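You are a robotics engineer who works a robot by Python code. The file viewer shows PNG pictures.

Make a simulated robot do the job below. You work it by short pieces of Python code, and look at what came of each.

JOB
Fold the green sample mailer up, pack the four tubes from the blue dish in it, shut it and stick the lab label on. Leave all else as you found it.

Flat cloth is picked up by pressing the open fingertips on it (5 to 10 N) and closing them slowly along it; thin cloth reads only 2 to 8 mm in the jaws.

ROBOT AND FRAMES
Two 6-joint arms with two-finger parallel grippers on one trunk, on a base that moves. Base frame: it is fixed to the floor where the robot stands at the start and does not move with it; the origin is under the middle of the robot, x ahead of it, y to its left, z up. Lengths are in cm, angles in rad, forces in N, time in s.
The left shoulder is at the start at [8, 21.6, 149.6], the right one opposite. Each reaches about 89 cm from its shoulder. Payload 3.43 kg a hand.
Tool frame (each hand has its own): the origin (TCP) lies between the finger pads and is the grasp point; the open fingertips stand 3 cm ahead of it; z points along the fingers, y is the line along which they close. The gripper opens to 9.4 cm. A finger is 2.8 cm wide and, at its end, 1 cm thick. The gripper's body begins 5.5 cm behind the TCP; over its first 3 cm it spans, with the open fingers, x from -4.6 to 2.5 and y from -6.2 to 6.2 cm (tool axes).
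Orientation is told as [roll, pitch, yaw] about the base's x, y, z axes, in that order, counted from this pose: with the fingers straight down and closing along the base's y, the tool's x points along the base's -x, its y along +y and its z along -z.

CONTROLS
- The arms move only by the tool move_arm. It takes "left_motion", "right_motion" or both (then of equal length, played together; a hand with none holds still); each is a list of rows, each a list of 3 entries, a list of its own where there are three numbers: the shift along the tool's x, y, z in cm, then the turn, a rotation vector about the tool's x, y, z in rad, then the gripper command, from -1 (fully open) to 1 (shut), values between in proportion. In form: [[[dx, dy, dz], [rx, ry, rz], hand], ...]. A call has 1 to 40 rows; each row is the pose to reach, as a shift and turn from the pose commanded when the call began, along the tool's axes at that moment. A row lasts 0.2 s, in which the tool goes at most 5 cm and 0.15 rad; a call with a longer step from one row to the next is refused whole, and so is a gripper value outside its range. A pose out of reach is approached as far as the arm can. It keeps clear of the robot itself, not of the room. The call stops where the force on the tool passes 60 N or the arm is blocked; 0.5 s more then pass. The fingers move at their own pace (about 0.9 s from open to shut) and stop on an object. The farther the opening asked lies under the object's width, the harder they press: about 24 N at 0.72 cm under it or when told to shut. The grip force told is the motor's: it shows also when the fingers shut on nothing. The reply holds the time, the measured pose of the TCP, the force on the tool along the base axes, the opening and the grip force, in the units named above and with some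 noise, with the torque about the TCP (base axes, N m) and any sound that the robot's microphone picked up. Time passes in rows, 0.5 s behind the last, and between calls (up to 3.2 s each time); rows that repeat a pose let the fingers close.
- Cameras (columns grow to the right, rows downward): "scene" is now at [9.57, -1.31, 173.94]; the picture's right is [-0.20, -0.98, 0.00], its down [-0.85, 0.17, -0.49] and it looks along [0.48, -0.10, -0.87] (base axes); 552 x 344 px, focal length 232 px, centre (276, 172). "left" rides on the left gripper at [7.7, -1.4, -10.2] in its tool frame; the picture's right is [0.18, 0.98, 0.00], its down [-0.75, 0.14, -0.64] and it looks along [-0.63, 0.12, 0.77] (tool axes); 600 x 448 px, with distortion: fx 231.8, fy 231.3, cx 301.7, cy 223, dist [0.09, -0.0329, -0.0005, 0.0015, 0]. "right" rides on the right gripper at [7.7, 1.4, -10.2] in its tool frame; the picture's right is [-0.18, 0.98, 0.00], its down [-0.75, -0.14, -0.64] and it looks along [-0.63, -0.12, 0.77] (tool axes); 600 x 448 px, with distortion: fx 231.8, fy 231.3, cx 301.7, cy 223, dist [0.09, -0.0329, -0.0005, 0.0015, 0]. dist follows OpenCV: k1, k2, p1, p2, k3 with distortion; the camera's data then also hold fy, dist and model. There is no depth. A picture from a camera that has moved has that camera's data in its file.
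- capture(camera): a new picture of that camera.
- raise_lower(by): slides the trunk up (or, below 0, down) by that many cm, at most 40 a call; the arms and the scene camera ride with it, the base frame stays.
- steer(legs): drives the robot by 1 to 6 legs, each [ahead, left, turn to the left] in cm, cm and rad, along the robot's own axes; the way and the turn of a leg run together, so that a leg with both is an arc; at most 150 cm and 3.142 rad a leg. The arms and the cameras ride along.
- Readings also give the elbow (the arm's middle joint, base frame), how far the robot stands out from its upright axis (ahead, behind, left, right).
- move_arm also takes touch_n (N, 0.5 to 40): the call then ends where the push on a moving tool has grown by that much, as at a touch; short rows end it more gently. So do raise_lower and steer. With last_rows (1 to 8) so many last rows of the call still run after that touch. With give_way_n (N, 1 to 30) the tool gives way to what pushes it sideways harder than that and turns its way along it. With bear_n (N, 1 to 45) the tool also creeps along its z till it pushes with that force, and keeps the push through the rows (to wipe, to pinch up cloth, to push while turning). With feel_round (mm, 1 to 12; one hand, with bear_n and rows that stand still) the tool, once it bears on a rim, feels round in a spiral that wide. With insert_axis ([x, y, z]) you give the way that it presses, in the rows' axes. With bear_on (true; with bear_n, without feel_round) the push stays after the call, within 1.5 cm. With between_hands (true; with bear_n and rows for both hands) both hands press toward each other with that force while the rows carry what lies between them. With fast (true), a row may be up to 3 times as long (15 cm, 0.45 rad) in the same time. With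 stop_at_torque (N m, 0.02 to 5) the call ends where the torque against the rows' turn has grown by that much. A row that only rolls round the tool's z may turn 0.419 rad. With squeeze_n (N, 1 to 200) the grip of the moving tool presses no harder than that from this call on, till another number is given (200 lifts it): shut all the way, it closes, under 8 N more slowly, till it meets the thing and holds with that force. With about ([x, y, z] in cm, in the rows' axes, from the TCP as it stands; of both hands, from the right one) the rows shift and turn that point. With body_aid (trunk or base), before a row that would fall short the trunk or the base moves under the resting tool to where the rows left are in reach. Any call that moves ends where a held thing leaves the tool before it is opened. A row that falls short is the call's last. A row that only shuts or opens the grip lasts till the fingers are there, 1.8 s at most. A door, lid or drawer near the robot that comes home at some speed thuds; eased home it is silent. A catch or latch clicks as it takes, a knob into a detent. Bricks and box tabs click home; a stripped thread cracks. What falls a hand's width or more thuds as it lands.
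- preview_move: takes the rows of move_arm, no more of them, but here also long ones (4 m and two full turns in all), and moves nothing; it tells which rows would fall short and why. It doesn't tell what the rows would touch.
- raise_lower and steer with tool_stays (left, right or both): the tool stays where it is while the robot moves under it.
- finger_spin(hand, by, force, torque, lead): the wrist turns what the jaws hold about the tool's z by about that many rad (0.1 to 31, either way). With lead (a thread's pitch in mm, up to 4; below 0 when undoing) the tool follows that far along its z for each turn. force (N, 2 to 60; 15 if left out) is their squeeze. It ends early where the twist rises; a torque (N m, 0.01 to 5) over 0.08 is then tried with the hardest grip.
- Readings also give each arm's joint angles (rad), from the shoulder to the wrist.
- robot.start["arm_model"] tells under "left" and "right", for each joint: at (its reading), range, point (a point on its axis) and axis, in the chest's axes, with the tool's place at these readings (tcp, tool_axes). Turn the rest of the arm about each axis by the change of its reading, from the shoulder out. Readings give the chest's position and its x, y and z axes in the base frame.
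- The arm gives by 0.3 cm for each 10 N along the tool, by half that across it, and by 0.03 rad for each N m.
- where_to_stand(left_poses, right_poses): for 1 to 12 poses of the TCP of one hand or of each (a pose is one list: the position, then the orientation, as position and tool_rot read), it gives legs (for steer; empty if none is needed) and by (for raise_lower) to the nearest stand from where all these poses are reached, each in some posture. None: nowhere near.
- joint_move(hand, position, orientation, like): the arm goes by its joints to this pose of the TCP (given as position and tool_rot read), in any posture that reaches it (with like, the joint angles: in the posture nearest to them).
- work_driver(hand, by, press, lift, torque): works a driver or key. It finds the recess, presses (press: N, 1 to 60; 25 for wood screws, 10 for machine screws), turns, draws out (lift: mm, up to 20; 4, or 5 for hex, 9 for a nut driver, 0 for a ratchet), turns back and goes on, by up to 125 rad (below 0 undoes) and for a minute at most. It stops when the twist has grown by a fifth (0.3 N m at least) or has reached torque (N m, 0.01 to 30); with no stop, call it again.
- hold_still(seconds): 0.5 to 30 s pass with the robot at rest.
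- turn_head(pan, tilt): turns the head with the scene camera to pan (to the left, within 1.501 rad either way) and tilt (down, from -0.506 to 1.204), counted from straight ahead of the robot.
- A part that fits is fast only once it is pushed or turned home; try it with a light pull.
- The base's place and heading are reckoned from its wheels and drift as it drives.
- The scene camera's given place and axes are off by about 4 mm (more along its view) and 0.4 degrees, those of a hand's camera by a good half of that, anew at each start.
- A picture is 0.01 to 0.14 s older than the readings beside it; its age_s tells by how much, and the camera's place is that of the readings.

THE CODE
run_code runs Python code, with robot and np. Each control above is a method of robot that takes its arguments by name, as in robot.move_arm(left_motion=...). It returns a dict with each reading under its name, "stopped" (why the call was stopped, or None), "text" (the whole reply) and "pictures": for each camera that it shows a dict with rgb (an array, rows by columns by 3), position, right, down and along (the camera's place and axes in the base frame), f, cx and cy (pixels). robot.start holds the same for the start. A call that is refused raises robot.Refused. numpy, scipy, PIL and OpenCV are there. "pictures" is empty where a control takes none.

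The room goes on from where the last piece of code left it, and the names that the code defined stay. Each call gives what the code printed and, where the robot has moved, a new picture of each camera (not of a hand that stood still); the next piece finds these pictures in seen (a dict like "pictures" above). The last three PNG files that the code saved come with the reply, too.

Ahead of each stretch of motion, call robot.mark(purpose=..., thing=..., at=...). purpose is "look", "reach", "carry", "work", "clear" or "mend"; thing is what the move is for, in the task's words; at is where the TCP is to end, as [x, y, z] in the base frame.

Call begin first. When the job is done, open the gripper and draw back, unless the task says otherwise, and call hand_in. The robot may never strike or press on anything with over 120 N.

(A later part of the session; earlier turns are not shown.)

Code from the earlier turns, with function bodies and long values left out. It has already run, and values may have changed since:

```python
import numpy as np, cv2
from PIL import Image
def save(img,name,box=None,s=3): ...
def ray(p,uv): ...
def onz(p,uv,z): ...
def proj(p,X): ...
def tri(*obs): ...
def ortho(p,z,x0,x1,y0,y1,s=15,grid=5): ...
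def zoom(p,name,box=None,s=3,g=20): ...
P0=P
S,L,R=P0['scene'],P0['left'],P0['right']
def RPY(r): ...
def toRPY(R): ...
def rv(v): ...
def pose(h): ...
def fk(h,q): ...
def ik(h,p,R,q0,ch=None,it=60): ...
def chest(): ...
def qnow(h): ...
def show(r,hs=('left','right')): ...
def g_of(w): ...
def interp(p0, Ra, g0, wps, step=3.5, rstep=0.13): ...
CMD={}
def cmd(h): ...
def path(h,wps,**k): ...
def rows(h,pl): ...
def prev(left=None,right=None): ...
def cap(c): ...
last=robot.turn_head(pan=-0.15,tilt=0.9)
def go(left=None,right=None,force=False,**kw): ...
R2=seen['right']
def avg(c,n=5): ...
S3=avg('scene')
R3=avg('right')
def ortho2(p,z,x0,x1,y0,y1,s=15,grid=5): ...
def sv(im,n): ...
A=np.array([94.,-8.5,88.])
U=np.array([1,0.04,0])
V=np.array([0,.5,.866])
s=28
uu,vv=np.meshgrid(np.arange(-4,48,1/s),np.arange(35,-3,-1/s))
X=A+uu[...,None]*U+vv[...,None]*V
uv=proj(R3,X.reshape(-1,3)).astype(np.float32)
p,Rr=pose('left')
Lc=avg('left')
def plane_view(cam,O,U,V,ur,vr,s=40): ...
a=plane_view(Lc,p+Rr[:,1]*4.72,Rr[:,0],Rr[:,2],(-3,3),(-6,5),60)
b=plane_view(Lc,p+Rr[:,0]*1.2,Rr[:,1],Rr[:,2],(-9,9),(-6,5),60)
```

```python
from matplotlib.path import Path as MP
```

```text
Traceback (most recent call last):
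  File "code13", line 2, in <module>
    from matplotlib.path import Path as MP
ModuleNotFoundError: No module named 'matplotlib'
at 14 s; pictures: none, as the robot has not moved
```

```python
DIM=dict(A=11.25,B=7.52,Hf=6.75,Hb=6.9,Ld=14.5,Tk=6.4,Ho=7.1,St=.65,Hi=6.7,Er=7.0,Df=6.05)
def panels(bp,ang={},D=None):
    # bp=(x,y,z,yaw); returns name->(R,t,poly) ; panel local: x along crease, y away from crease, z inner normal
    D=D or DIM;A,B=D['A'],D['B'];out={}
    Rb=rv([0,0,bp[3]]);
    if len(bp)>4: Rb=Rb@rv([bp[4],bp[5],0])
    out['base']=(Rb,np.array(bp[:3],float),np.array([[-A,-B],[A,-B],[A,B],[-A,B]]))
    def add(n,par,o,th,poly):
        Rp,tp,_=out[par]
        out[n]=(Rp@rv([0,0,th])@rv([np.radians(ang.get(n,0)),0,0]),tp+Rp@np.array([o[0],o[1],0]),np.array(poly,float))
    a=A-.2
    add('front','base',(0,-B),np.pi,[[-a,0],[a,0],[a,D['Hf']],[1,D['Hf']],[.7,D['Hf']-.75],[0,D['Hf']-1.05],[-.7,D['Hf']-.75],[-1,D['Hf']],[-a,D['Hf']]])
    add('back','base',(0,B),0,[[-a,0],[a,0],[a,D['Hb']],[-a,D['Hb']]])
    l=A-.85
    add('lid','back',(0,D['Hb']),0,[[-l,0],[l,0],[l,D['Ld']],[-l,D['Ld']]])
    k=A-1.15;T=D['Tk']
    add('tuck','lid',(0,D['Ld']),0,[[-k,0],[k,0],[k,T-1.9],[k-.55,T-.55],[k-1.9,T],[-k+1.9,T],[-k+.55,T-.55],[-k,T-1.9]])
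    for s,n in((1,'R'),(-1,'L')):
        E=D['Er'];F=D['Df']
        ear=np.array([[.2,0],[6.6,0],[6.35,E-2.5],[5.05,E],[.65,E],[.2,E-.5]])
        add('eb'+n,'back',(s*a,0),-s*np.pi/2,ear*[-s,1])
        add('ef'+n,'front',(-s*a,0),s*np.pi/2,ear*[s,1])
        add('d'+n,'lid',(s*l,0),-s*np.pi/2,np.array([[.2,0],[.7,1.4],[1.9,3],[3.8,4.6],[6.2,F],[11.7,F],[13.7,0]])*[-s,1])
        add('o'+n,'base',(s*A,0),-s*np.pi/2,[[-B,0],[B,0],[B,D['Ho']],[-B,D['Ho']]])
        b=B-.4
        add('s'+n,'o'+n,(0,D['Ho']),0,[[-b,0],[b,0],[b,D['St']],[-b,D['St']]])
        add('i'+n,'s'+n,(0,D['St']),0,[[-b,0],[b,0],[b,D['Hi']],[-b,D['Hi']]])
    return out
def P3(pn,xy):
    R_,t,_=pn; xy=np.atleast_2d(xy); 
    if xy.shape[1]==2: xy=np.c_[xy,np.zeros(len(xy))]
    return (xy@R_.T+t).squeeze()
def dens(poly,st=.5):
    o=[]
    for a,b in zip(poly,np.roll(poly,-1,0)):
        n=max(1,int(np.linalg.norm(b-a)/st)); o+=[a+(b-a)*i/n for i in range(n)]
    return np.array(o)
def overlay(cam,pn,name=None,box=None,s=3,only=None,g=20):
    img=cam['rgb']
    if box is None: box=(0,0,img.shape[1],img.shape[0])
    im=cv2.resize(img[box[1]:box[3],box[0]:box[2]],None,fx=s,fy=s,interpolation=cv2.INTER_CUBIC)
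    for n,p in pn.items():
        if only and n not in only: continue
        uv=proj(cam,P3(p,dens(p[2],.3)))
        for u,v in uv:
            if u>-500: cv2.circle(im,(int((u-box[0]+.5)*s),int((v-box[1]+.5)*s)),1,(255,0,255),-1)
    if g:
        for u in range(-(-box[0]//g)*g,box[2],g): cv2.putText(im,str(u),(int((u-box[0]+.5)*s),12),0,.4,(255,0,0),1)
        for v in range(-(-box[1]//g)*g,box[3],g): cv2.putText(im,str(v),(0,int((v-box[1]+.5)*s)),0,.4,(255,0,0),1)
    if name: sv(im,name)
    return im
def boxpts(x,y,z,st=.7):
    g=[np.linspace(a,b,max(2,int((b-a)/st)+1)) for a,b in (x,y,z)]
    G=np.stack(np.meshgrid(*g,indexing='ij'),-1); m=np.ones(G.shape[:3],bool); m[1:-1,1:-1,1:-1]=False
    return G[m]
def handpts(h,w):
    w=w/2;o={}
    for s,n in((1,'f+'),(-1,'f-')):
        P_=np.r_[boxpts((-1.4,1.4),(w,w+1),(0.2,3),.45),boxpts((-1.4,1.4),(w,w+1.5),(-5.5,0.2))]; o[n]=P_*[1,s,1]
    o['body']=np.r_[boxpts((-4.6,2.5),(-6.2,6.2),(-8.5,-5.5)),boxpts((-4.6,3.5),(-5,5),(-13,-8.5),1),boxpts((-4,4),(-4,4),(-24,-13),1.2)]
    o['cam']=boxpts((6.2,10.6),(-2.2,2.2),(-13.2,-9.2))+[0,-1.4 if h=='left' else 1.4,0]
    return o
def pdist(X,pn):
    R_,t,poly=pn;q=(X-t)@R_;a=poly;b=np.roll(poly,-1,0);e=b-a
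    w=q[:,None,:2]-a;tt=np.clip((w*e).sum(-1)/(e*e).sum(-1),0,1)
    d=np.linalg.norm(w-tt[...,None]*e,axis=-1).min(1)
    cr=((a[:,1]>q[:,None,1])!=(b[:,1]>q[:,None,1]))&(q[:,None,0]<a[:,0]+(q[:,None,1]-a[:,1])*e[:,0]/np.where(e[:,1]==0,1e-9,e[:,1]))
    d[cr.sum(1)%2==1]=0
    return np.hypot(d,q[:,2])
def bdist(X,lo,hi): return np.linalg.norm(np.maximum(0,np.maximum(np.array(lo)-X,X-np.array(hi))),axis=1)
ZT=88.0
OBS={'disp':((41,-27.5,80),(53.5,-11.5,95.6))}
from scipy.spatial import cKDTree
def clear(h,p,R,w,pn,thr=1.0,other=None):
    o=[];H=handpts(h,w)
    for k,X in H.items():
        X=X@R.T+p
        for n,q in pn.items():
            d=pdist(X,q).min()
            if d<thr:o.append('%s/%s %.1f'%(k,n,d))
        on=(X[:,0]>31)&(X[:,1]>-28.5)
        if on.any() and X[on,2].min()-ZT<thr:o.append('%s/table %.1f'%(k,X[on,2].min()-ZT))
        for n,(lo,hi) in OBS.items():
            d=bdist(X,lo,hi).min()
            if d<thr+1:o.append('%s/%s %.1f'%(k,n,d))
        cd=pdist(X,CARD).min()
        if cd<thr+2:o.append('%s/card %.1f'%(k,cd))
        if other is not None:
            d=other.query(X)[0].min()
            if d<thr+1.5:o.append('%s/otherhand %.1f'%(k,d))
    return o
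def tree(h,p,R,w): return cKDTree(np.vstack(list(handpts(h,w).values()))@R.T+p)
CARD=(rv([0,0,.04])@rv([np.radians(62),0,0]),np.array([92.7,-6.6,88]),np.array([[0,0],[42,0],[42,30.5],[0,30.5.__float__()]]))
bp0=(60.95,2.88,88.2,0)
overlay(L,panels(bp0),'a.png',(20,0,530,300),3)
bp=(59.9,4.8,88.2,0.005)
overlay(S3,panels(bp),'b.png',(180,110,340,210),8)
print(proj(S3,P3(CARD,CARD[2])))
```

```text
[[324.39087526 179.90914517]
 [406.22012249 165.68064732]
 [415.40529222 101.24486287]
 [323.50548804 113.70315107]]
at 14 s; pictures: a.png, b.png
```

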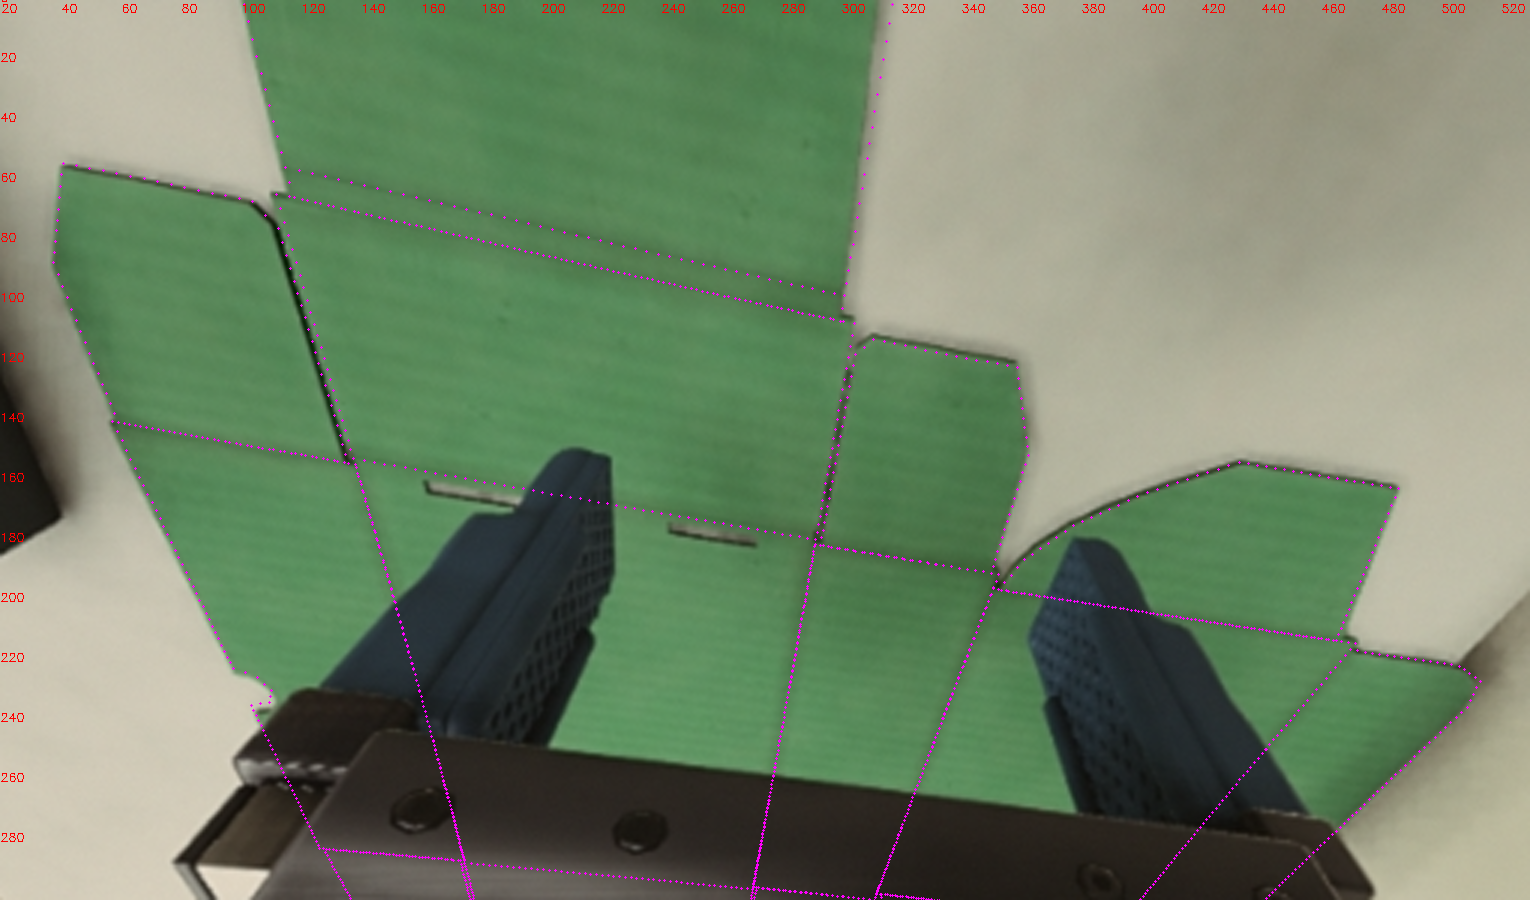

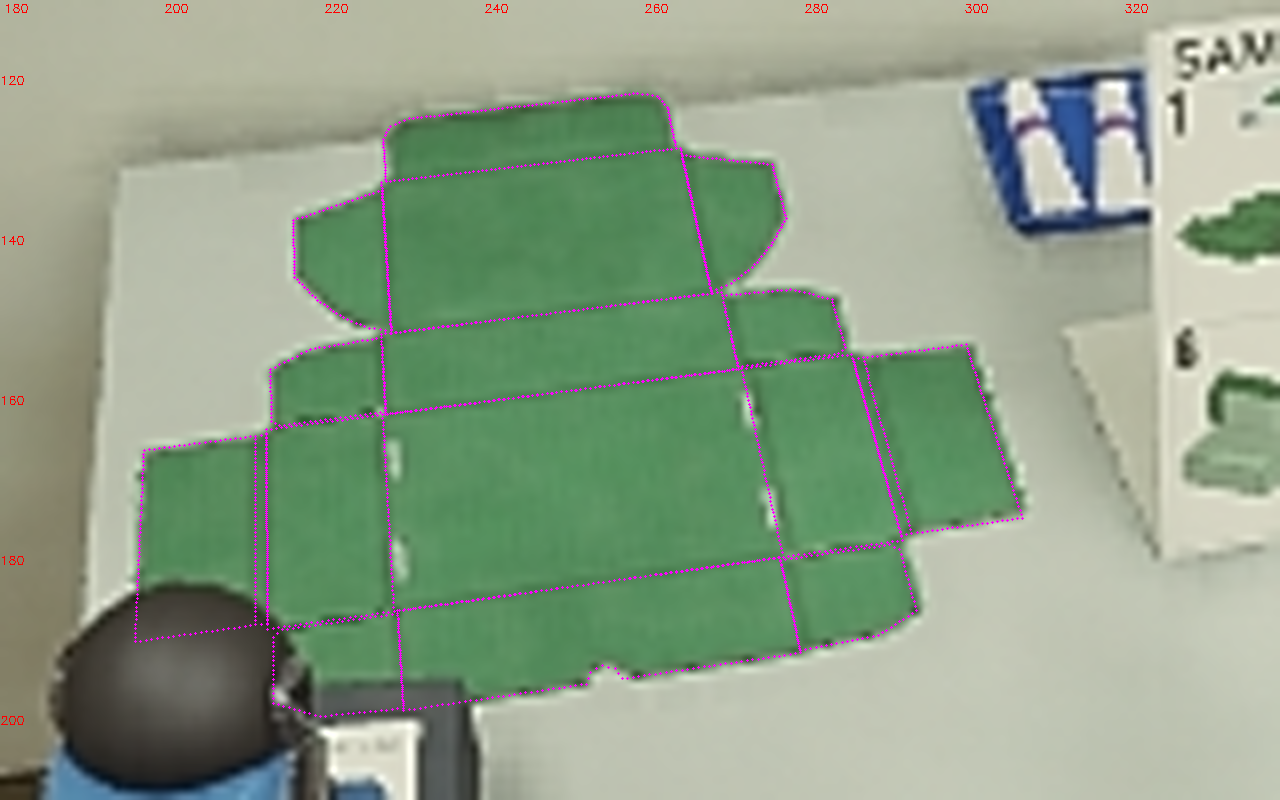

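```python
def unit(v): v=np.array(v,float); return v/np.linalg.norm(v)
def frame(d,y):
    d=unit(d);y=np.array(y,float);y=unit(y-d*(y@d));return np.stack([np.cross(y,d),y,d],1)
def tcp_for(pt,R,loc): return np.array(pt,float)-R@np.array(loc,float)
def chest_at(x,y,hd,z): return np.array([x,y,z]),rv([0,0,hd])
def back_plan(bp,psis,s=7.3):
    out=[]
    for psi in psis:
        pn=panels(bp,{'back':psi});c=P3(pn['dL'],(s,DIM['Df']));Rl=pn['lid'][0]
        if psi==0: R=rv([0,-.06,0])@RPY([0,-.68,np.pi/2]); loc=(1.4,4.7,3)
        else:
            t=np.clip((psi-8)/82,0,1); d=(1-t)*np.array([.58,.62,-.53])+t*np.array([.55,.5,-.66])
            R=frame(d,np.cross(Rl[:,1],d)); loc=(0,4.7,1.5)
        out.append((psi,tcp_for(c,R,loc),R,pn))
    return out
Rh=RPY([0,-.6,np.pi/2]); ph=tcp_for(P3(panels(bp)['base'],(4,-1)),Rh,(1.4,0,3))
for (bx,by,hd,cz) in ((57,-57,1.557,127),(57,-57,1.557,122),(56,-58,1.35,127)):
    ch=chest_at(bx,by,hd,cz);print('stand',bx,by,hd,cz)
    q,e,pts=ik('right',ph,Rh,qnow('right'),ch);print(' holder',q.round(2),round(e,2),'elbow',pts[2].round(0))
    q=np.array([0,.8,.8,0,-1,0])
    for psi,p,R,pn in back_plan(bp,[0,10,30,50,70,90,110,125]):
        q,e,pts=ik('left',p,R,q,ch);print(' ',psi,p.round(1),q.round(2),round(e,2),'elbow',pts[2].round(0),clear('left',p,R,9.4,pn,other=tree('right',ph,Rh,9.4)) if cz==122 else '', clear('right',ph,Rh,9.4,pn) if cz==122 and psi>100 else '')
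```

```text
stand 57 -57 1.557 127
 holder [-0.36  0.33  1.83 -0.19 -1.59  0.29] 0.0 elbow [ 74. -35.  94.]
  0 [47.8 25.6 91.7] [-0.17  0.89  0.81 -0.08 -1.02  0.22] 0.0 elbow [ 41. -19. 107.]  
  10 [45.9 24.8 94.6] [ 0.04  0.81  0.89  0.77 -1.02 -0.05] 0.01 elbow [ 35. -20. 105.]  
  30 [46.3 22.3 98.6] [ 0.03  0.76  1.14  0.68 -1.2  -0.13] 0.0 elbow [ 35. -21. 103.]  
  50 [ 46.4  18.5 101.7] [ 0.03  0.7   1.38  0.63 -1.38 -0.21] 0.01 elbow [ 35. -23. 102.]  
  70 [ 46.2  13.6 103.5] [ 0.03  0.62  1.61  0.61 -1.55 -0.34] 0.01 elbow [ 35. -25. 100.]  
  90 [ 45.7   8.  103.4] [ 0.04  0.52  1.83  0.61 -1.69 -0.57] 0.0 elbow [ 35. -28.  97.]  
  110 [ 44.5   2.6 101.1] [ 0.07  0.36  2.01  0.63 -1.72 -1.01] 0.0 elbow [ 35. -32.  94.]  
  125 [42.9 -0.5 98.1] [ 0.12  0.25  2.08  0.65 -1.7  -1.51] 0.0 elbow [ 34. -36.  93.]  
stand 57 -57 1.557 122
 holder [-0.36  0.4   1.9  -0.19 -1.72  0.26] 0.0 elbow [ 73. -33.  90.]
  0 [47.8 25.6 91.7] [-0.17  0.91  0.93 -0.07 -1.16  0.21] 0.01 elbow [ 41. -18. 103.] ['f+/dL 0.0', 'f+/table 0.1', 'f-/lid 0.6', 'f-/table 0.8'] 
  10 [45.9 24.8 94.6] [ 0.04  0.83  1.02  0.72 -1.12  0.06] 0.01 elbow [ 35. -19. 100.] ['f+/dL 0.0', 'f+/table 0.5'] 
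  30 [46.3 22.3 98.6] [ 0.03  0.81  1.22  0.65 -1.29 -0.05] 0.01 elbow [ 35. -20. 100.] ['f+/dL 0.0'] 
  50 [ 46.4  18.5 101.7] [ 0.03  0.76  1.43  0.62 -1.47 -0.15] 0.01 elbow [ 35. -21.  98.] ['f+/dL 0.0'] 
  70 [ 46.2  13.6 103.5] [ 0.03  0.7   1.65  0.61 -1.64 -0.27] 0.0 elbow [ 35. -23.  97.] ['f+/dL 0.0'] 
  90 [ 45.7   8.  103.4] [ 0.04  0.61  1.86  0.62 -1.79 -0.5 ] 0.0 elbow [ 35. -25.  94.] ['f+/dL 0.0'] 
  110 [ 44.5   2.6 101.1] [ 0.07  0.46  2.05  0.65 -1.83 -0.93] 0.0 elbow [ 34. -29.  91.] ['f+/dL 0.0'] ['f+/base 0.0', 'f+/table 0.2', 'f-/base 0.0', 'f-/table 0.2']
  125 [42.9 -0.5 98.1] [ 0.12  0.34  2.13  0.67 -1.82 -1.41] 0.0 elbow [ 34. -33.  89.] ['f+/dL 0.0'] ['f+/base 0.0', 'f+/table 0.2', 'f-/base 0.0', 'f-/table 0.2', 'body/lid 0.8', 'body/tuck 1.0', 'body/dR 0.9']
stand 56 -58 1.35 127
 holder [-0.53  0.46  1.62 -0.17 -1.5   0.27] 0.0 elbow [ 73. -36.  96.]
  0 [47.8 25.6 91.7] [ 0.05  0.75  1.07 -0.07 -1.15  0.2 ] 0.0 elbow [ 41. -18. 103.]  
  10 [45.9 24.8 94.6] [ 0.27  0.69  1.12  0.74 -1.11  0.02] 0.01 elbow [ 36. -20. 101.]  
  30 [46.3 22.3 98.6] [ 0.26  0.66  1.33  0.67 -1.28 -0.09] 0.01 elbow [ 36. -20. 101.]  
  50 [ 46.4  18.5 101.7] [ 0.26  0.62  1.54  0.64 -1.45 -0.19] 0.01 elbow [ 36. -22. 100.]  
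  70 [ 46.2  13.6 103.5] [ 0.26  0.55  1.75  0.62 -1.61 -0.32] 0.0 elbow [ 36. -23.  98.]  
  90 [ 45.7   8.  103.4] [ 0.27  0.45  1.95  0.63 -1.74 -0.56] 0.0 elbow [ 36. -26.  96.]  
  110 [ 44.5   2.6 101.1] [ 0.31  0.29  2.12  0.66 -1.77 -1.01] 0.0 elbow [ 35. -31.  93.]  
  125 [42.9 -0.5 98.1] [ 0.37  0.17  2.18  0.68 -1.74 -1.51] 0.0 elbow [ 35. -36.  92.]
at 14 s; pictures: none, as the robot has not moved
```

```python
ph=tcp_for(P3(panels(bp)['base'],(4,-2.3)),Rh,(1.4,0,3))
ch=chest_at(57.5,-57,1.557,133.5)
q=np.array([0,.8,.8,0,-1,0])
for psi,p,R,pn in back_plan(bp,[0,10,50,125]):
    q,e,pts=ik('left',p,R,q,ch);print(psi,q.round(2),round(e,2),pts[2].round(0))
_,pl,Rl,_=back_plan(bp,[0])[0]
off=np.array([58.36-57.6,-20,16.])
lp=path('left',[(pl+[-.8,-1.5,4.5]+off,Rl,-1)])
rp=path('right',[(ph+[0,-1,5]+off,Rh,-1)])
n=max(len(lp),len(rp))
lp=path('left',[(pl+[-.8,-1.5,4.5]+off,Rl,-1,n)]);rp=path('right',[(ph+[0,-1,5]+off,Rh,-1,n)])
print(lp[-1][0],rp[-1][0],n)
robot.mark(purpose='reach',thing='green sample mailer',at=(pl+[-.8,-1.5,4.5]).tolist())
go(lp,rp)
last=robot.steer(legs=[[20,1,0]]);show(last)
if not last['stopped']:
    last=robot.raise_lower(by=-16);show(last);print(last['stands out'])
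    last=robot.turn_head(pan=0,tilt=0.8)
CMD.clear()
```

```text
0 [-0.16  0.93  0.52 -0.09 -0.78  0.24] 0.0 [ 41. -18. 115.]
10 [ 0.05  0.85  0.62  0.9  -0.87 -0.27] 0.01 [ 35. -19. 112.]
50 [ 0.04  0.64  1.28  0.66 -1.26 -0.32] 0.0 [ 35. -24. 107.]
125 [ 0.13  0.15  1.97  0.65 -1.55 -1.64] 0.0 [ 35. -40.  98.]
[ 47.80048256   4.13970158 112.1890775 ] [ 64.67144995 -19.01842889 112.46650631] 11
t 16.8 stopped None base [58.36, -77.04, 1.557] chest [58.42, -76.83, 149.63]
left [47.82, 4.08, 112.06] [-0.08, -0.678, 1.619] F [-0.6, 0.0, -0.1] T [0.0, 0.01, -0.02] w 9.44 g 0.1 q [-0.145, 0.798, 0.0, 0.925, -0.061, -1.044, 0.195]
right [64.67, -19.13, 112.58] [-0.001, -0.599, 1.569] F [-0.6, -0.5, 0.4] T [0.01, -0.02, -0.01] w 9.4 g 0.0 q [-0.4, 0.258, 0.0, 1.885, -0.213, -1.58, 0.321]
>> left joints allow a turn about the tool's z of: [3.142, -2.793]
>> right joints allow a turn about the tool's z of: [2.618, -3.316]
t 19.6 stopped None base [57.88, -57.1, 1.557] chest [57.68, -57.45, 149.53]
left [46.95, 23.53, 112.06] [-0.081, -0.679, 1.623] F [0.1, -0.7, -0.3] T [-0.02, -0.02, 0.01] w 9.44 g 0.0 q [-0.145, 0.798, 0.0, 0.925, -0.061, -1.044, 0.195]
right [63.8, 0.36, 112.6] [0.001, -0.599, 1.57] F [0.4, 0.1, 0.3] T [0.01, -0.02, -0.01] w 9.4 g 0.0 q [-0.4, 0.258, 0.0, 1.885, -0.211, -1.578, 0.321]
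t 22.1 stopped None base [57.88, -57.09, 1.557] chest [57.81, -57.19, 133.65]
left [46.92, 23.76, 96.18] [-0.082, -0.676, 1.621] F [0.3, 0.5, 0.9] T [0.0, 0.02, 0.03] w 9.44 g 0.0 q [-0.147, 0.799, 0.0, 0.918, -0.063, -1.038, 0.197]
right [63.8, 0.48, 96.71] [0.001, -0.599, 1.569] F [-0.3, -0.1, 0.7] T [0.02, 0.0, 0.0] w 9.4 g 0.1 q [-0.398, 0.257, 0.0, 1.881, -0.211, -1.574, 0.321]
[83.8, 40.2, 33.8, 35.7]
at 23 s; pictures: scene, right, left
```

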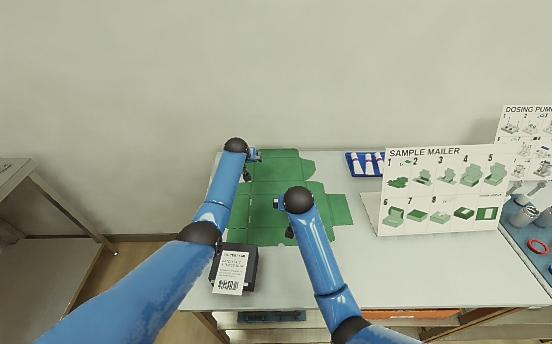

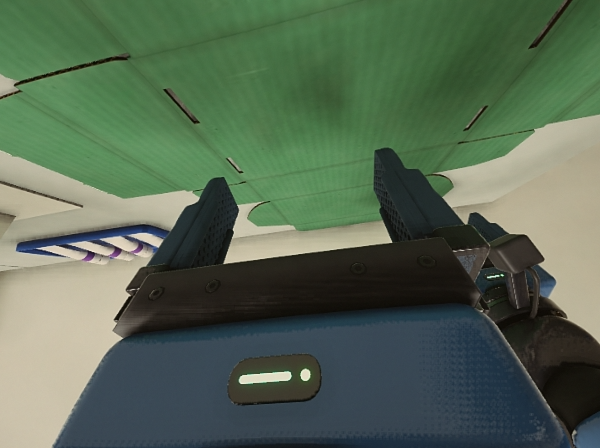

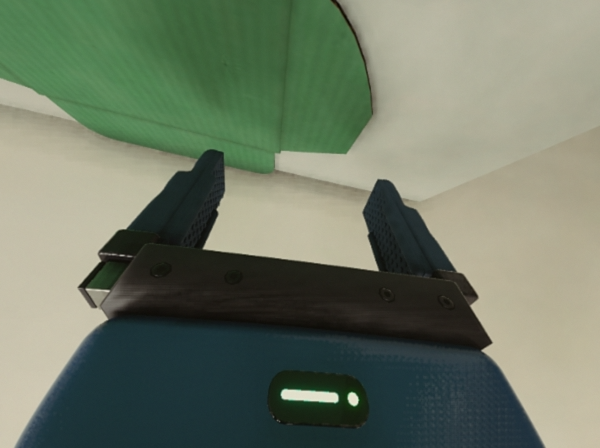

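```python
Ls,Rs,Ss=avg('left',3),avg('right',3),avg('scene',3)
pn=panels(bp)
overlay(Rs,pn,'a.png',(0,0,600,280),2.6)
overlay(Ls,pn,'b.png',(0,0,440,220),3.5)
overlay(Ss,pn,'c.png',(195,130,400,305),6)
```

```text
at 23 s; pictures: a.png, b.png, c.png
```

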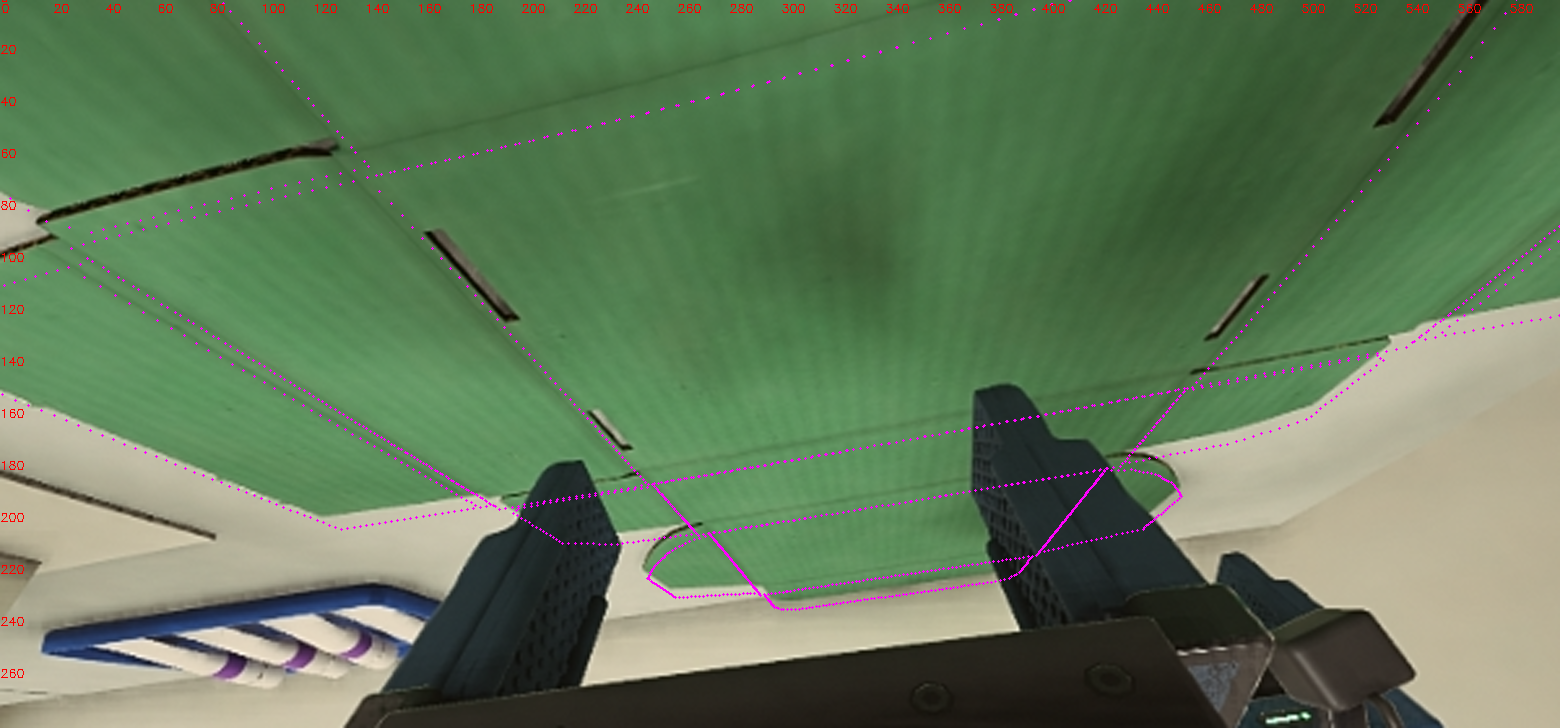

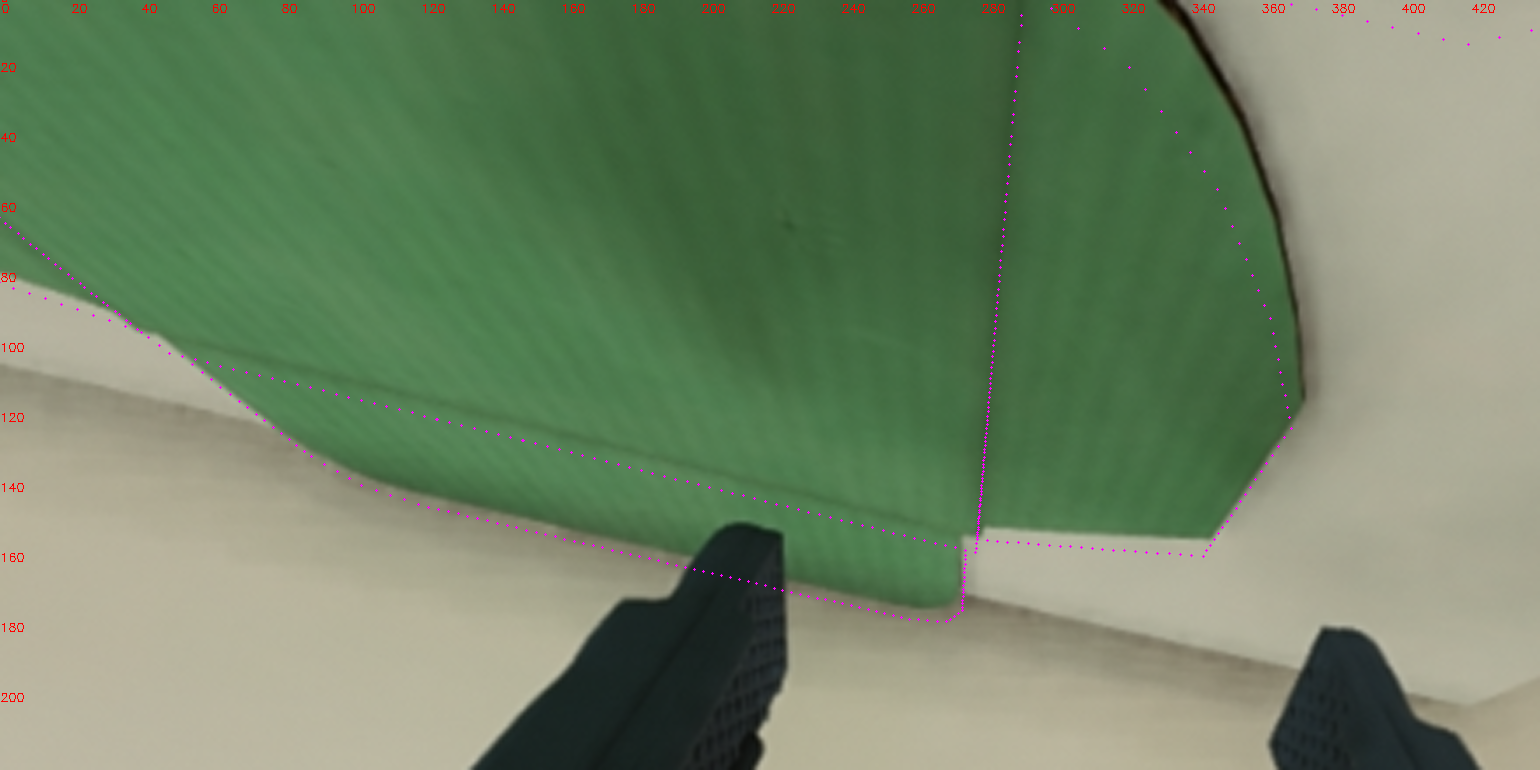

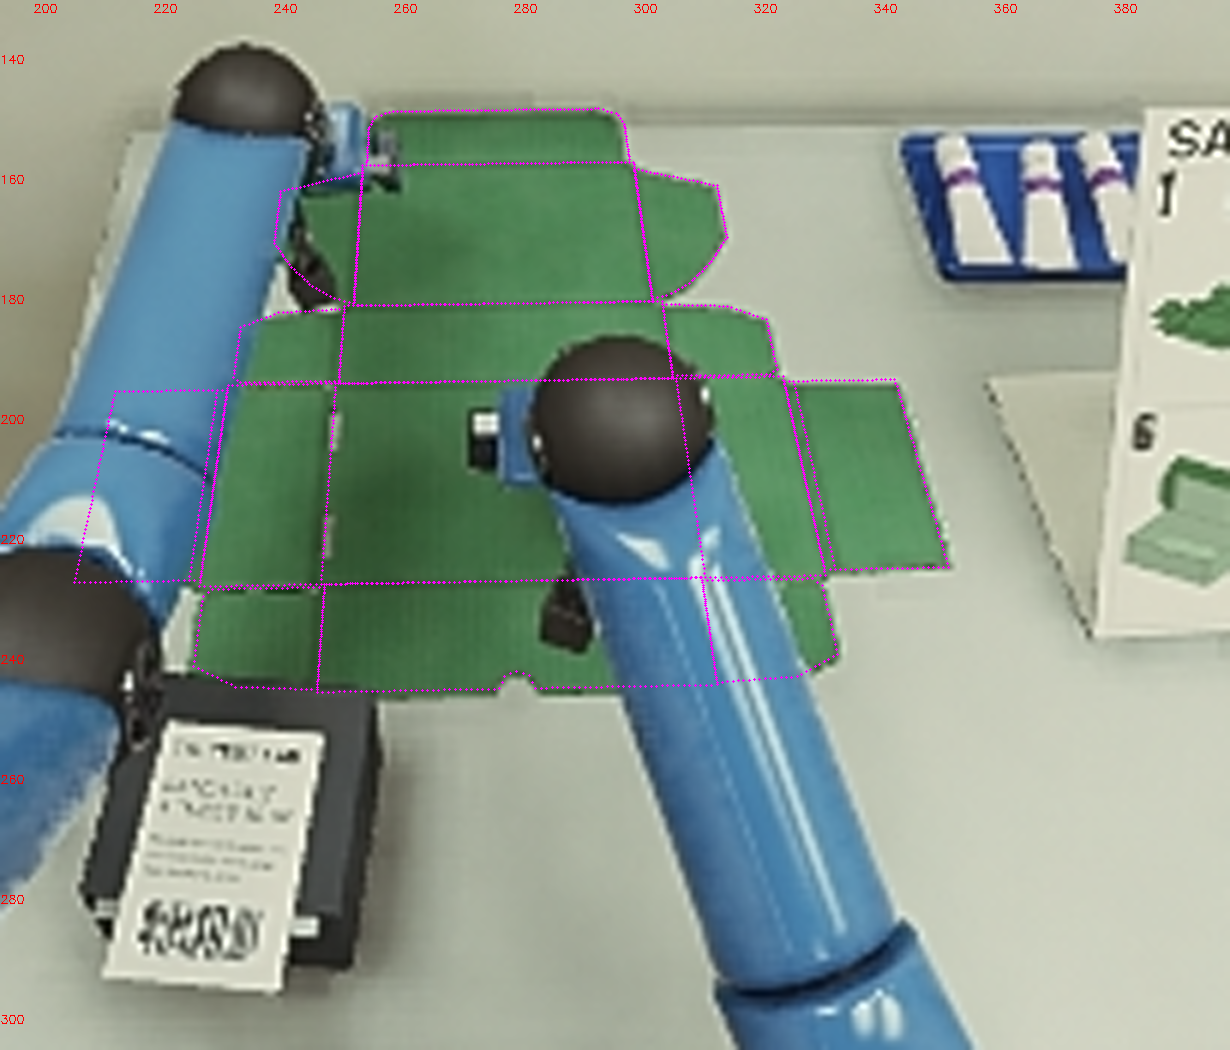

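```python
from scipy.optimize import least_squares
p,R=pose('right')
robot.mark(purpose='work',thing='green sample mailer (hold the base down)',at=ph.tolist())
tgt=np.array([ph[0],ph[1]-.3,ph[2]])
go(None,path('right',[(tgt+[0,0,1.6],Rh,-1),(tgt+[0,0,-1.2],Rh,-1,7)]),touch_n=6)
p,R=pose('right');print('corner z',(p+R@np.array([1.4,0,3])).round(2))
```

```text
t 26.5 stopped stopped in row 8 (right hand): the force on the tool changed by as much as was asked; the commanded pose now lies on the row's line, as far along as the tool got base [57.89, -57.09, 1.557] chest [57.71, -57.13, 133.6]
right [63.88, 1.62, 91.54] [-0.001, -0.603, 1.571] F [0.2, 0.4, 1.6] T [0.03, -0.03, -0.01] w 9.4 g 0.1 q [-0.387, 0.23, 0.0, 1.751, -0.209, -1.415, 0.346]
>> right joints allow a turn about the tool's z of: [2.618, -3.316]
>> stopped in row 8 (right hand): the force on the tool changed by as much as was asked; the commanded pose now lies on the row's line, as far along as the tool got
corner z [63.88  2.17 88.28]
at 26 s; pictures: scene, right
```

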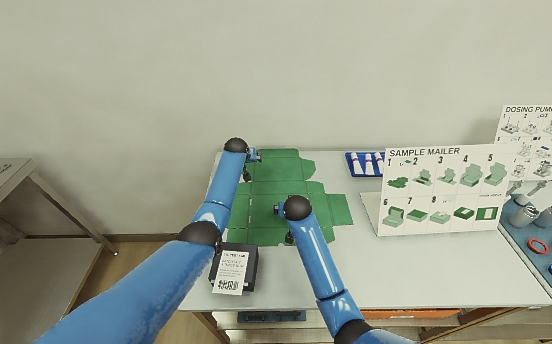

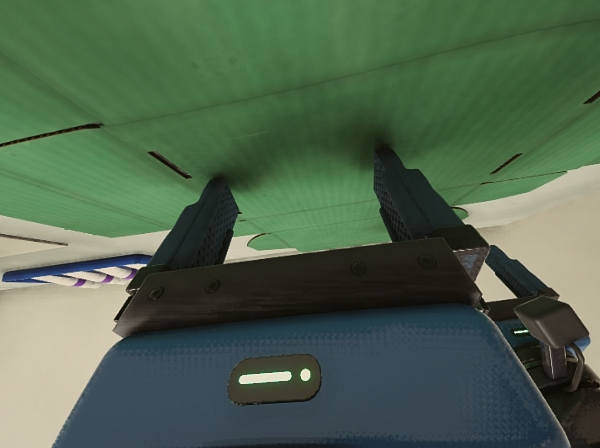

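```python
p,R=pose('right')
dn=(R.T@np.array([0,0,-1.])).round(4).tolist()
try:
    go(None,[(p,R,-1)]*4,bear_n=18,insert_axis=dn,bear_on=True)
except robot.Refused as e:
    print('refused',e)
Rs2=avg('right',3);Ls=avg('left',3)
zoom(Rs2,'a.png',(0,60,600,280),2.6)
```

```text
t 27.4 stopped None base [57.89, -57.09, 1.557] chest [57.75, -57.44, 133.77]
right [63.98, 1.59, 91.48] [0.0, -0.617, 1.57] F [2.2, -0.3, 17.6] T [0.1, -0.09, 0.05] w 9.4 g 0.0 q [-0.389, 0.223, 0.0, 1.749, -0.216, -1.393, 0.349]
>> right joints allow a turn about the tool's z of: [2.618, -3.316]
at 27 s; pictures: scene, a.png
```

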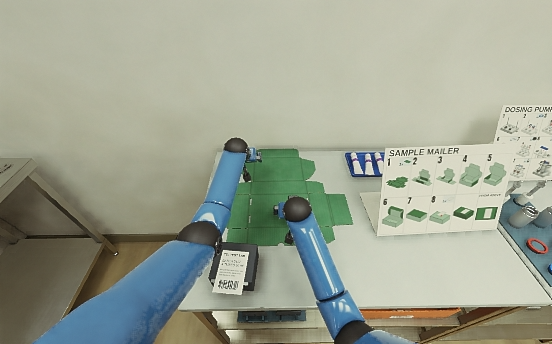

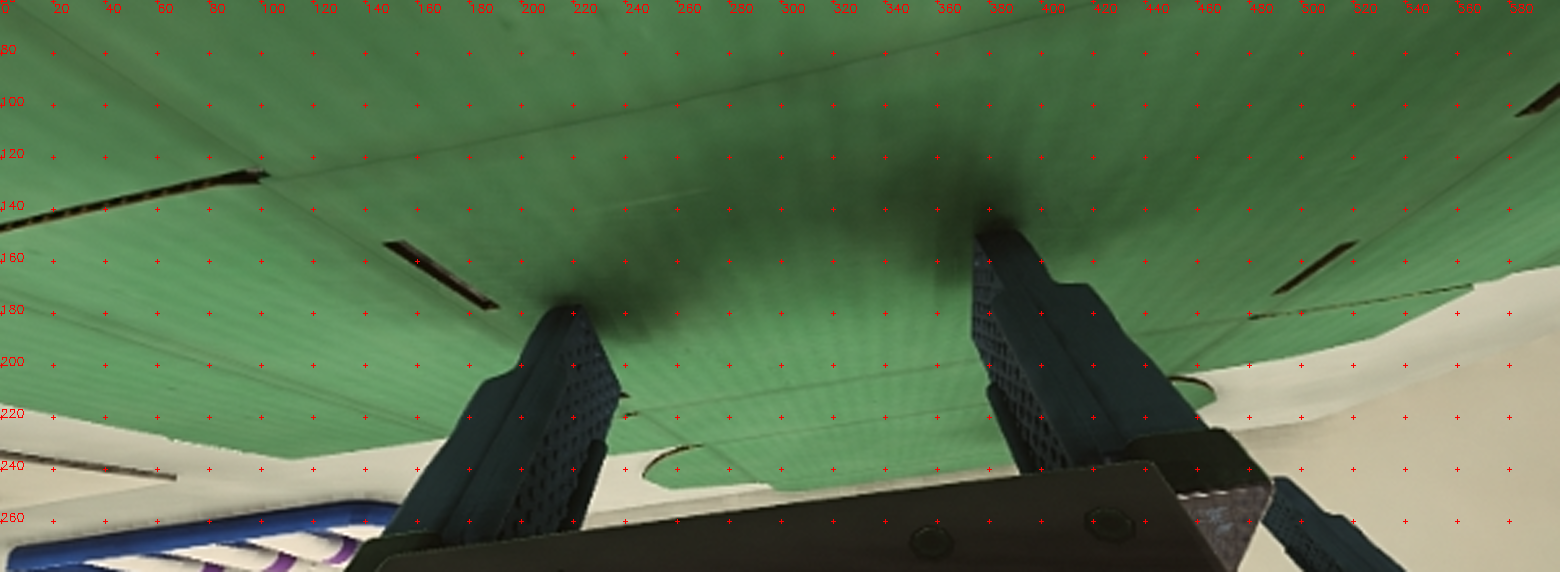

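```python
CAL={c:np.zeros(6) for c in ('left','right','scene')}
def cc(cam,c,k=None):
    k=CAL[c] if k is None else k
    M=np.stack([cam['right'],cam['down'],cam['along']],1);M2=M@rv(k[3:])
    o=dict(cam);o['position']=np.array(cam['position'])+M@k[:3];o['right'],o['down'],o['along']=M2.T;return o
z26=lambda x,y,o=0:(x/2.6-.5,y/2.6-.5+o)
z35=lambda x,y:(x/3.5-.5,y/3.5-.5)
z6=lambda x,y:(195+x/6-.5,130+y/6-.5)
A,B=11.25,7.52
obs=[(Rs,'right',1,(A,-B),z26(337,148)),(Rs,'right',1,(A+7.1,-B),z26(40,221)),(Rs,'right',1,(A+14.45,B-.4),z26(322,516)),
(Rs,'right',1,(A,B+.1),z26(637,473)),(Rs,'right',1,(-A,B+.1),z26(1193,372)),(Rs,'right',1,(-18.05,B+.65),z26(1390,343)),(Rs,'right',1,(16.45,26.12),z26(666,587)),
(Rs2,'right',1,(A,-B),z26(268,176,60)),(Rs2,'right',1,(A+14.45,B-.4),z26(290,459,60)),(Rs2,'right',1,(-A,B+.1),z26(1250,318,60)),(Rs2,'right',1,(-18.05,B+.65),z26(1474,288,60)),
(S,'scene',0,(A+14.45,B-.4),(220.5,125.7)),(S,'scene',0,(A+14.45,-B+.4),(248.5,121.5)),(S,'scene',0,(-A-14.45,B-.4),(232.5,231.5)),(S,'scene',0,(-A-14.45,-B+.4),(268.8,224.5)),(S,'scene',0,(-16.45,26.12),(180,217.5)),
(L,'left',0,(-A,-B),(136,154)),(L,'left',0,(-A+.2,-14.27),(57,141)),(L,'left',0,(-16.45,26.12),(485,161.5)),(L,'left',0,(-16.45,20.62),(433,153.5)),(L,'left',0,(-A,B),(292,180.5)),(L,'left',0,(-10.1,28.92),(470.5,216)),(L,'left',0,(-A-7.1,B),(304,105)),(L,'left',0,(-A-7.1,-B),(110.5,64)),
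(R,'right',0,(A,-B),(553,217)) if isinstance(R,dict) else (P0['right'],'right',0,(A,-B),(553,217)),(P0['right'],'right',0,(A+14.45,-B+.4),(521,273)),(P0['right'],'right',0,(0,-13.22),(546,150)),
(Ss,'scene',1,(A+14.45,-B+.4),z6(949,570)),(Ss,'scene',1,(A+14.45,B-.4),z6(897,381)),(Ss,'scene',1,(0,-13.22),z6(517,677)),(Ss,'scene',1,(16.45,26.12),z6(717,187))]
Ls0=seen['left'] if 'left' in seen else None
```

```text
at 27 s; pictures: none, as the robot has not moved
```

```python
zoom(Ls,'a.png',(0,0,440,220),3.5); print(Ls['position'],last['left_position'])
```

```text
[48.26 11.1  99.35] [46.87, 23.69, 96.08]
at 27 s; pictures: a.png
```

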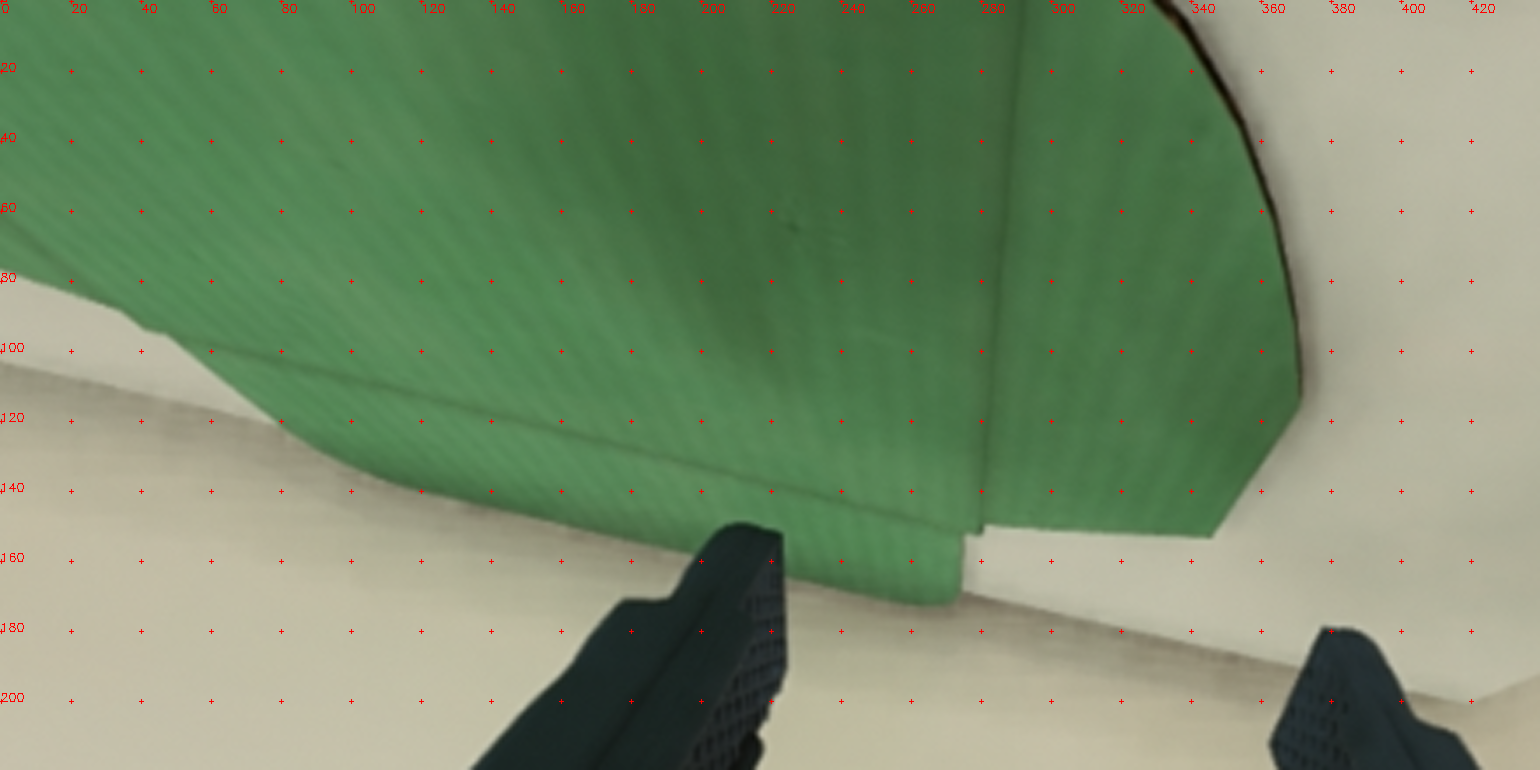

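```python
obs2=obs+[(Ls,'left',1,(-16.45,20.62),z35(1302,398)),(Ls,'left',1,(-16.45,26.12),z35(1213,538)),(Ls,'left',1,(-10.1,28.92),z35(965,534)),(Ls,'left',1,(10.1,28.92),z35(163,334))]
names=['left','right','scene']
def res(x,ret=False):
    ks={n:x[6*i:6*i+6] for i,n in enumerate(names)};bps=[x[18:21],x[21:24]];z,su,sv_=x[24:27];o=[]
    for cam,c,k,m,uv in obs2:
        b=bps[k];X=rv([0,0,b[2]])@np.array([m[0]*su,m[1]*sv_,0])+[b[0],b[1],z]
        o.append((proj(cc(cam,c,ks[c]),X)[0]-uv)/(0.6 if c=='scene' else 1.))
    if ret: return np.array(o)
    pr=[ks[n]/np.array(([.25]*3+[.005]*3) if n!='scene' else [.4,.4,.7,.007,.007,.007]) for n in names]
    return np.r_[np.ravel(o),np.ravel(pr),(z-88.27)/.1]
x0=np.r_[np.zeros(18),60.95,2.88,0,59.9,4.8,0,88.25,1,1]
f=least_squares(res,x0,loss='soft_l1');x=f.x
print(x[:18].reshape(3,6).round(4));print(x[18:].round(4));print(res(x,True).round(1).tolist())
```

```text
[[ 7.330e-02  2.751e-01  1.839e-01  8.000e-04 -1.800e-03  1.400e-03]
 [-1.019e-01  3.249e-01 -1.432e-01 -9.300e-03  4.300e-03  6.000e-04]
 [ 1.092e-01 -9.080e-02 -7.210e-01  5.000e-04  2.400e-03  2.700e-03]]
[6.15094e+01 2.92400e+00 1.30000e-03 6.00650e+01 4.50240e+00 6.20000e-03
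 8.82006e+01 1.01660e+00 1.00250e+00]
[[1.6, -0.6], [-0.1, 0.6], [1.0, 0.5], [0.9, -0.4], [0.3, -0.4], [-0.1, -0.7], [0.8, 0.4], [-2.6, -0.1], [-0.2, 0.4], [-0.3, 0.1], [-2.2, 0.5], [-0.5, -0.0], [1.9, -0.5], [-0.9, 0.4], [1.3, -0.5], [-0.3, 0.3], [1.0, -0.8], [-0.0, 0.3], [1.2, -0.0], [-0.3, -0.7], [-1.0, -0.8], [-0.8, 0.1], [-0.4, 1.5], [0.1, -0.2], [1.0, -1.8], [-3.0, 1.1], [0.8, 1.1], [0.6, -0.1], [-0.2, 0.4], [-0.3, -0.6], [-0.3, 0.7], [0.7, 0.8], [-0.3, -0.0], [0.6, -0.2], [-0.6, 0.1]]
at 27 s; pictures: none, as the robot has not moved
```

```python
def res(x,ret=False):
    ks={n:x[6*i:6*i+6] for i,n in enumerate(names)};bps=[x[18:21],x[21:24]];z,dA,sv_,dO,dI,dF=x[24:30];o=[]
    for cam,c,k,m,uv in obs2:
        a=abs(m[0]);u=np.sign(m[0])*(a+dA+(dO if a>18.2 else 0)+(dI if a>25 else 0)+(dF if abs(a-16.45)<.01 else 0))
        b=bps[k];X=rv([0,0,b[2]])@np.array([u,m[1]*sv_,0])+[b[0],b[1],z]
        o.append((proj(cc(cam,c,ks[c]),X)[0]-uv)/(0.6 if c=='scene' else 1.))
    if ret: return np.array(o)
    pr=[ks[n]/np.array(([.25]*3+[.005]*3) if n!='scene' else [.4,.4,.7,.007,.007,.007]) for n in names]
    return np.r_[np.ravel(o),np.ravel(pr),(z-88.27)/.1,dO/.1,dI/.2,dF/.1]
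x0=np.r_[np.zeros(18),60.95,2.88,0,59.9,4.8,0,88.25,0,1,0,0,0]
f=least_squares(res,x0,loss='soft_l1');x=f.x
np.set_printoptions(suppress=True,precision=3)
print(x[:18].reshape(3,6).round(4));print(x[18:].round(4));print(res(x,True).round(1).tolist())
for i,n in enumerate(names): CAL[n]=x[6*i:6*i+6].copy()
DIM.update(A=11.25+x[25],Ho=7.1+x[27],Hi=6.7+x[28],Df=6.05+x[29])
for k in ('B','Hf','Hb','Ld','Tk'): DIM[k]*=x[26]
print(DIM)
bp=(x[21],x[22],x[24],x[23])
def look(c,n=2): return cc(avg(c,n),c)
overlay(cc(Rs,'right'),panels(bp),'a.png',(0,0,600,280),2.6)
overlay(cc(Ls,'left'),panels(bp),'b.png',(0,0,440,220),3.5)
```

```text
[[ 0.061  0.234  0.217  0.001 -0.002  0.001]
 [-0.077  0.348 -0.083 -0.008  0.006  0.   ]
 [ 0.105 -0.088 -0.355  0.     0.002  0.002]]
[61.437  2.926  0.003 60.03   4.517  0.007 88.218  0.189  0.999  0.076
  0.029 -0.031]
[[1.3, -0.6], [-0.1, 0.5], [1.3, 0.4], [0.6, -0.3], [0.6, -0.5], [-1.1, -0.5], [1.0, 0.5], [-3.1, -0.1], [0.1, 0.4], [0.1, 0.1], [-3.1, 0.8], [-0.5, 0.1], [1.9, -0.5], [-0.8, 0.3], [1.4, -0.6], [-0.2, 0.2], [1.0, -1.0], [0.1, 0.2], [0.8, 0.3], [-0.7, -0.2], [-1.0, -1.1], [-0.3, -0.4], [-0.6, 1.3], [0.0, -0.1], [1.1, -1.8], [-2.6, 0.7], [1.1, 0.9], [0.6, -0.1], [-0.2, 0.4], [-0.2, -0.5], [-0.4, 0.6], [0.7, 0.6], [-0.3, -0.1], [1.6, 0.1], [-0.9, 0.1]]
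{'A': np.float64(11.438533061654686), 'B': np.float64(7.513335734944154), 'Hf': np.float64(6.744018113148011), 'Hb': np.float64(6.893885182329078), 'Ld': np.float64(14.487150020836467), 'Tk': np.float64(6.3943282850588545), 'Ho': np.float64(7.176221794083266), 'St': 0.65, 'Hi': np.float64(6.72852431935793), 'Er': 7.0, 'Df': np.float64(6.019206611092538)}
at 27 s; pictures: a.png, b.png
```

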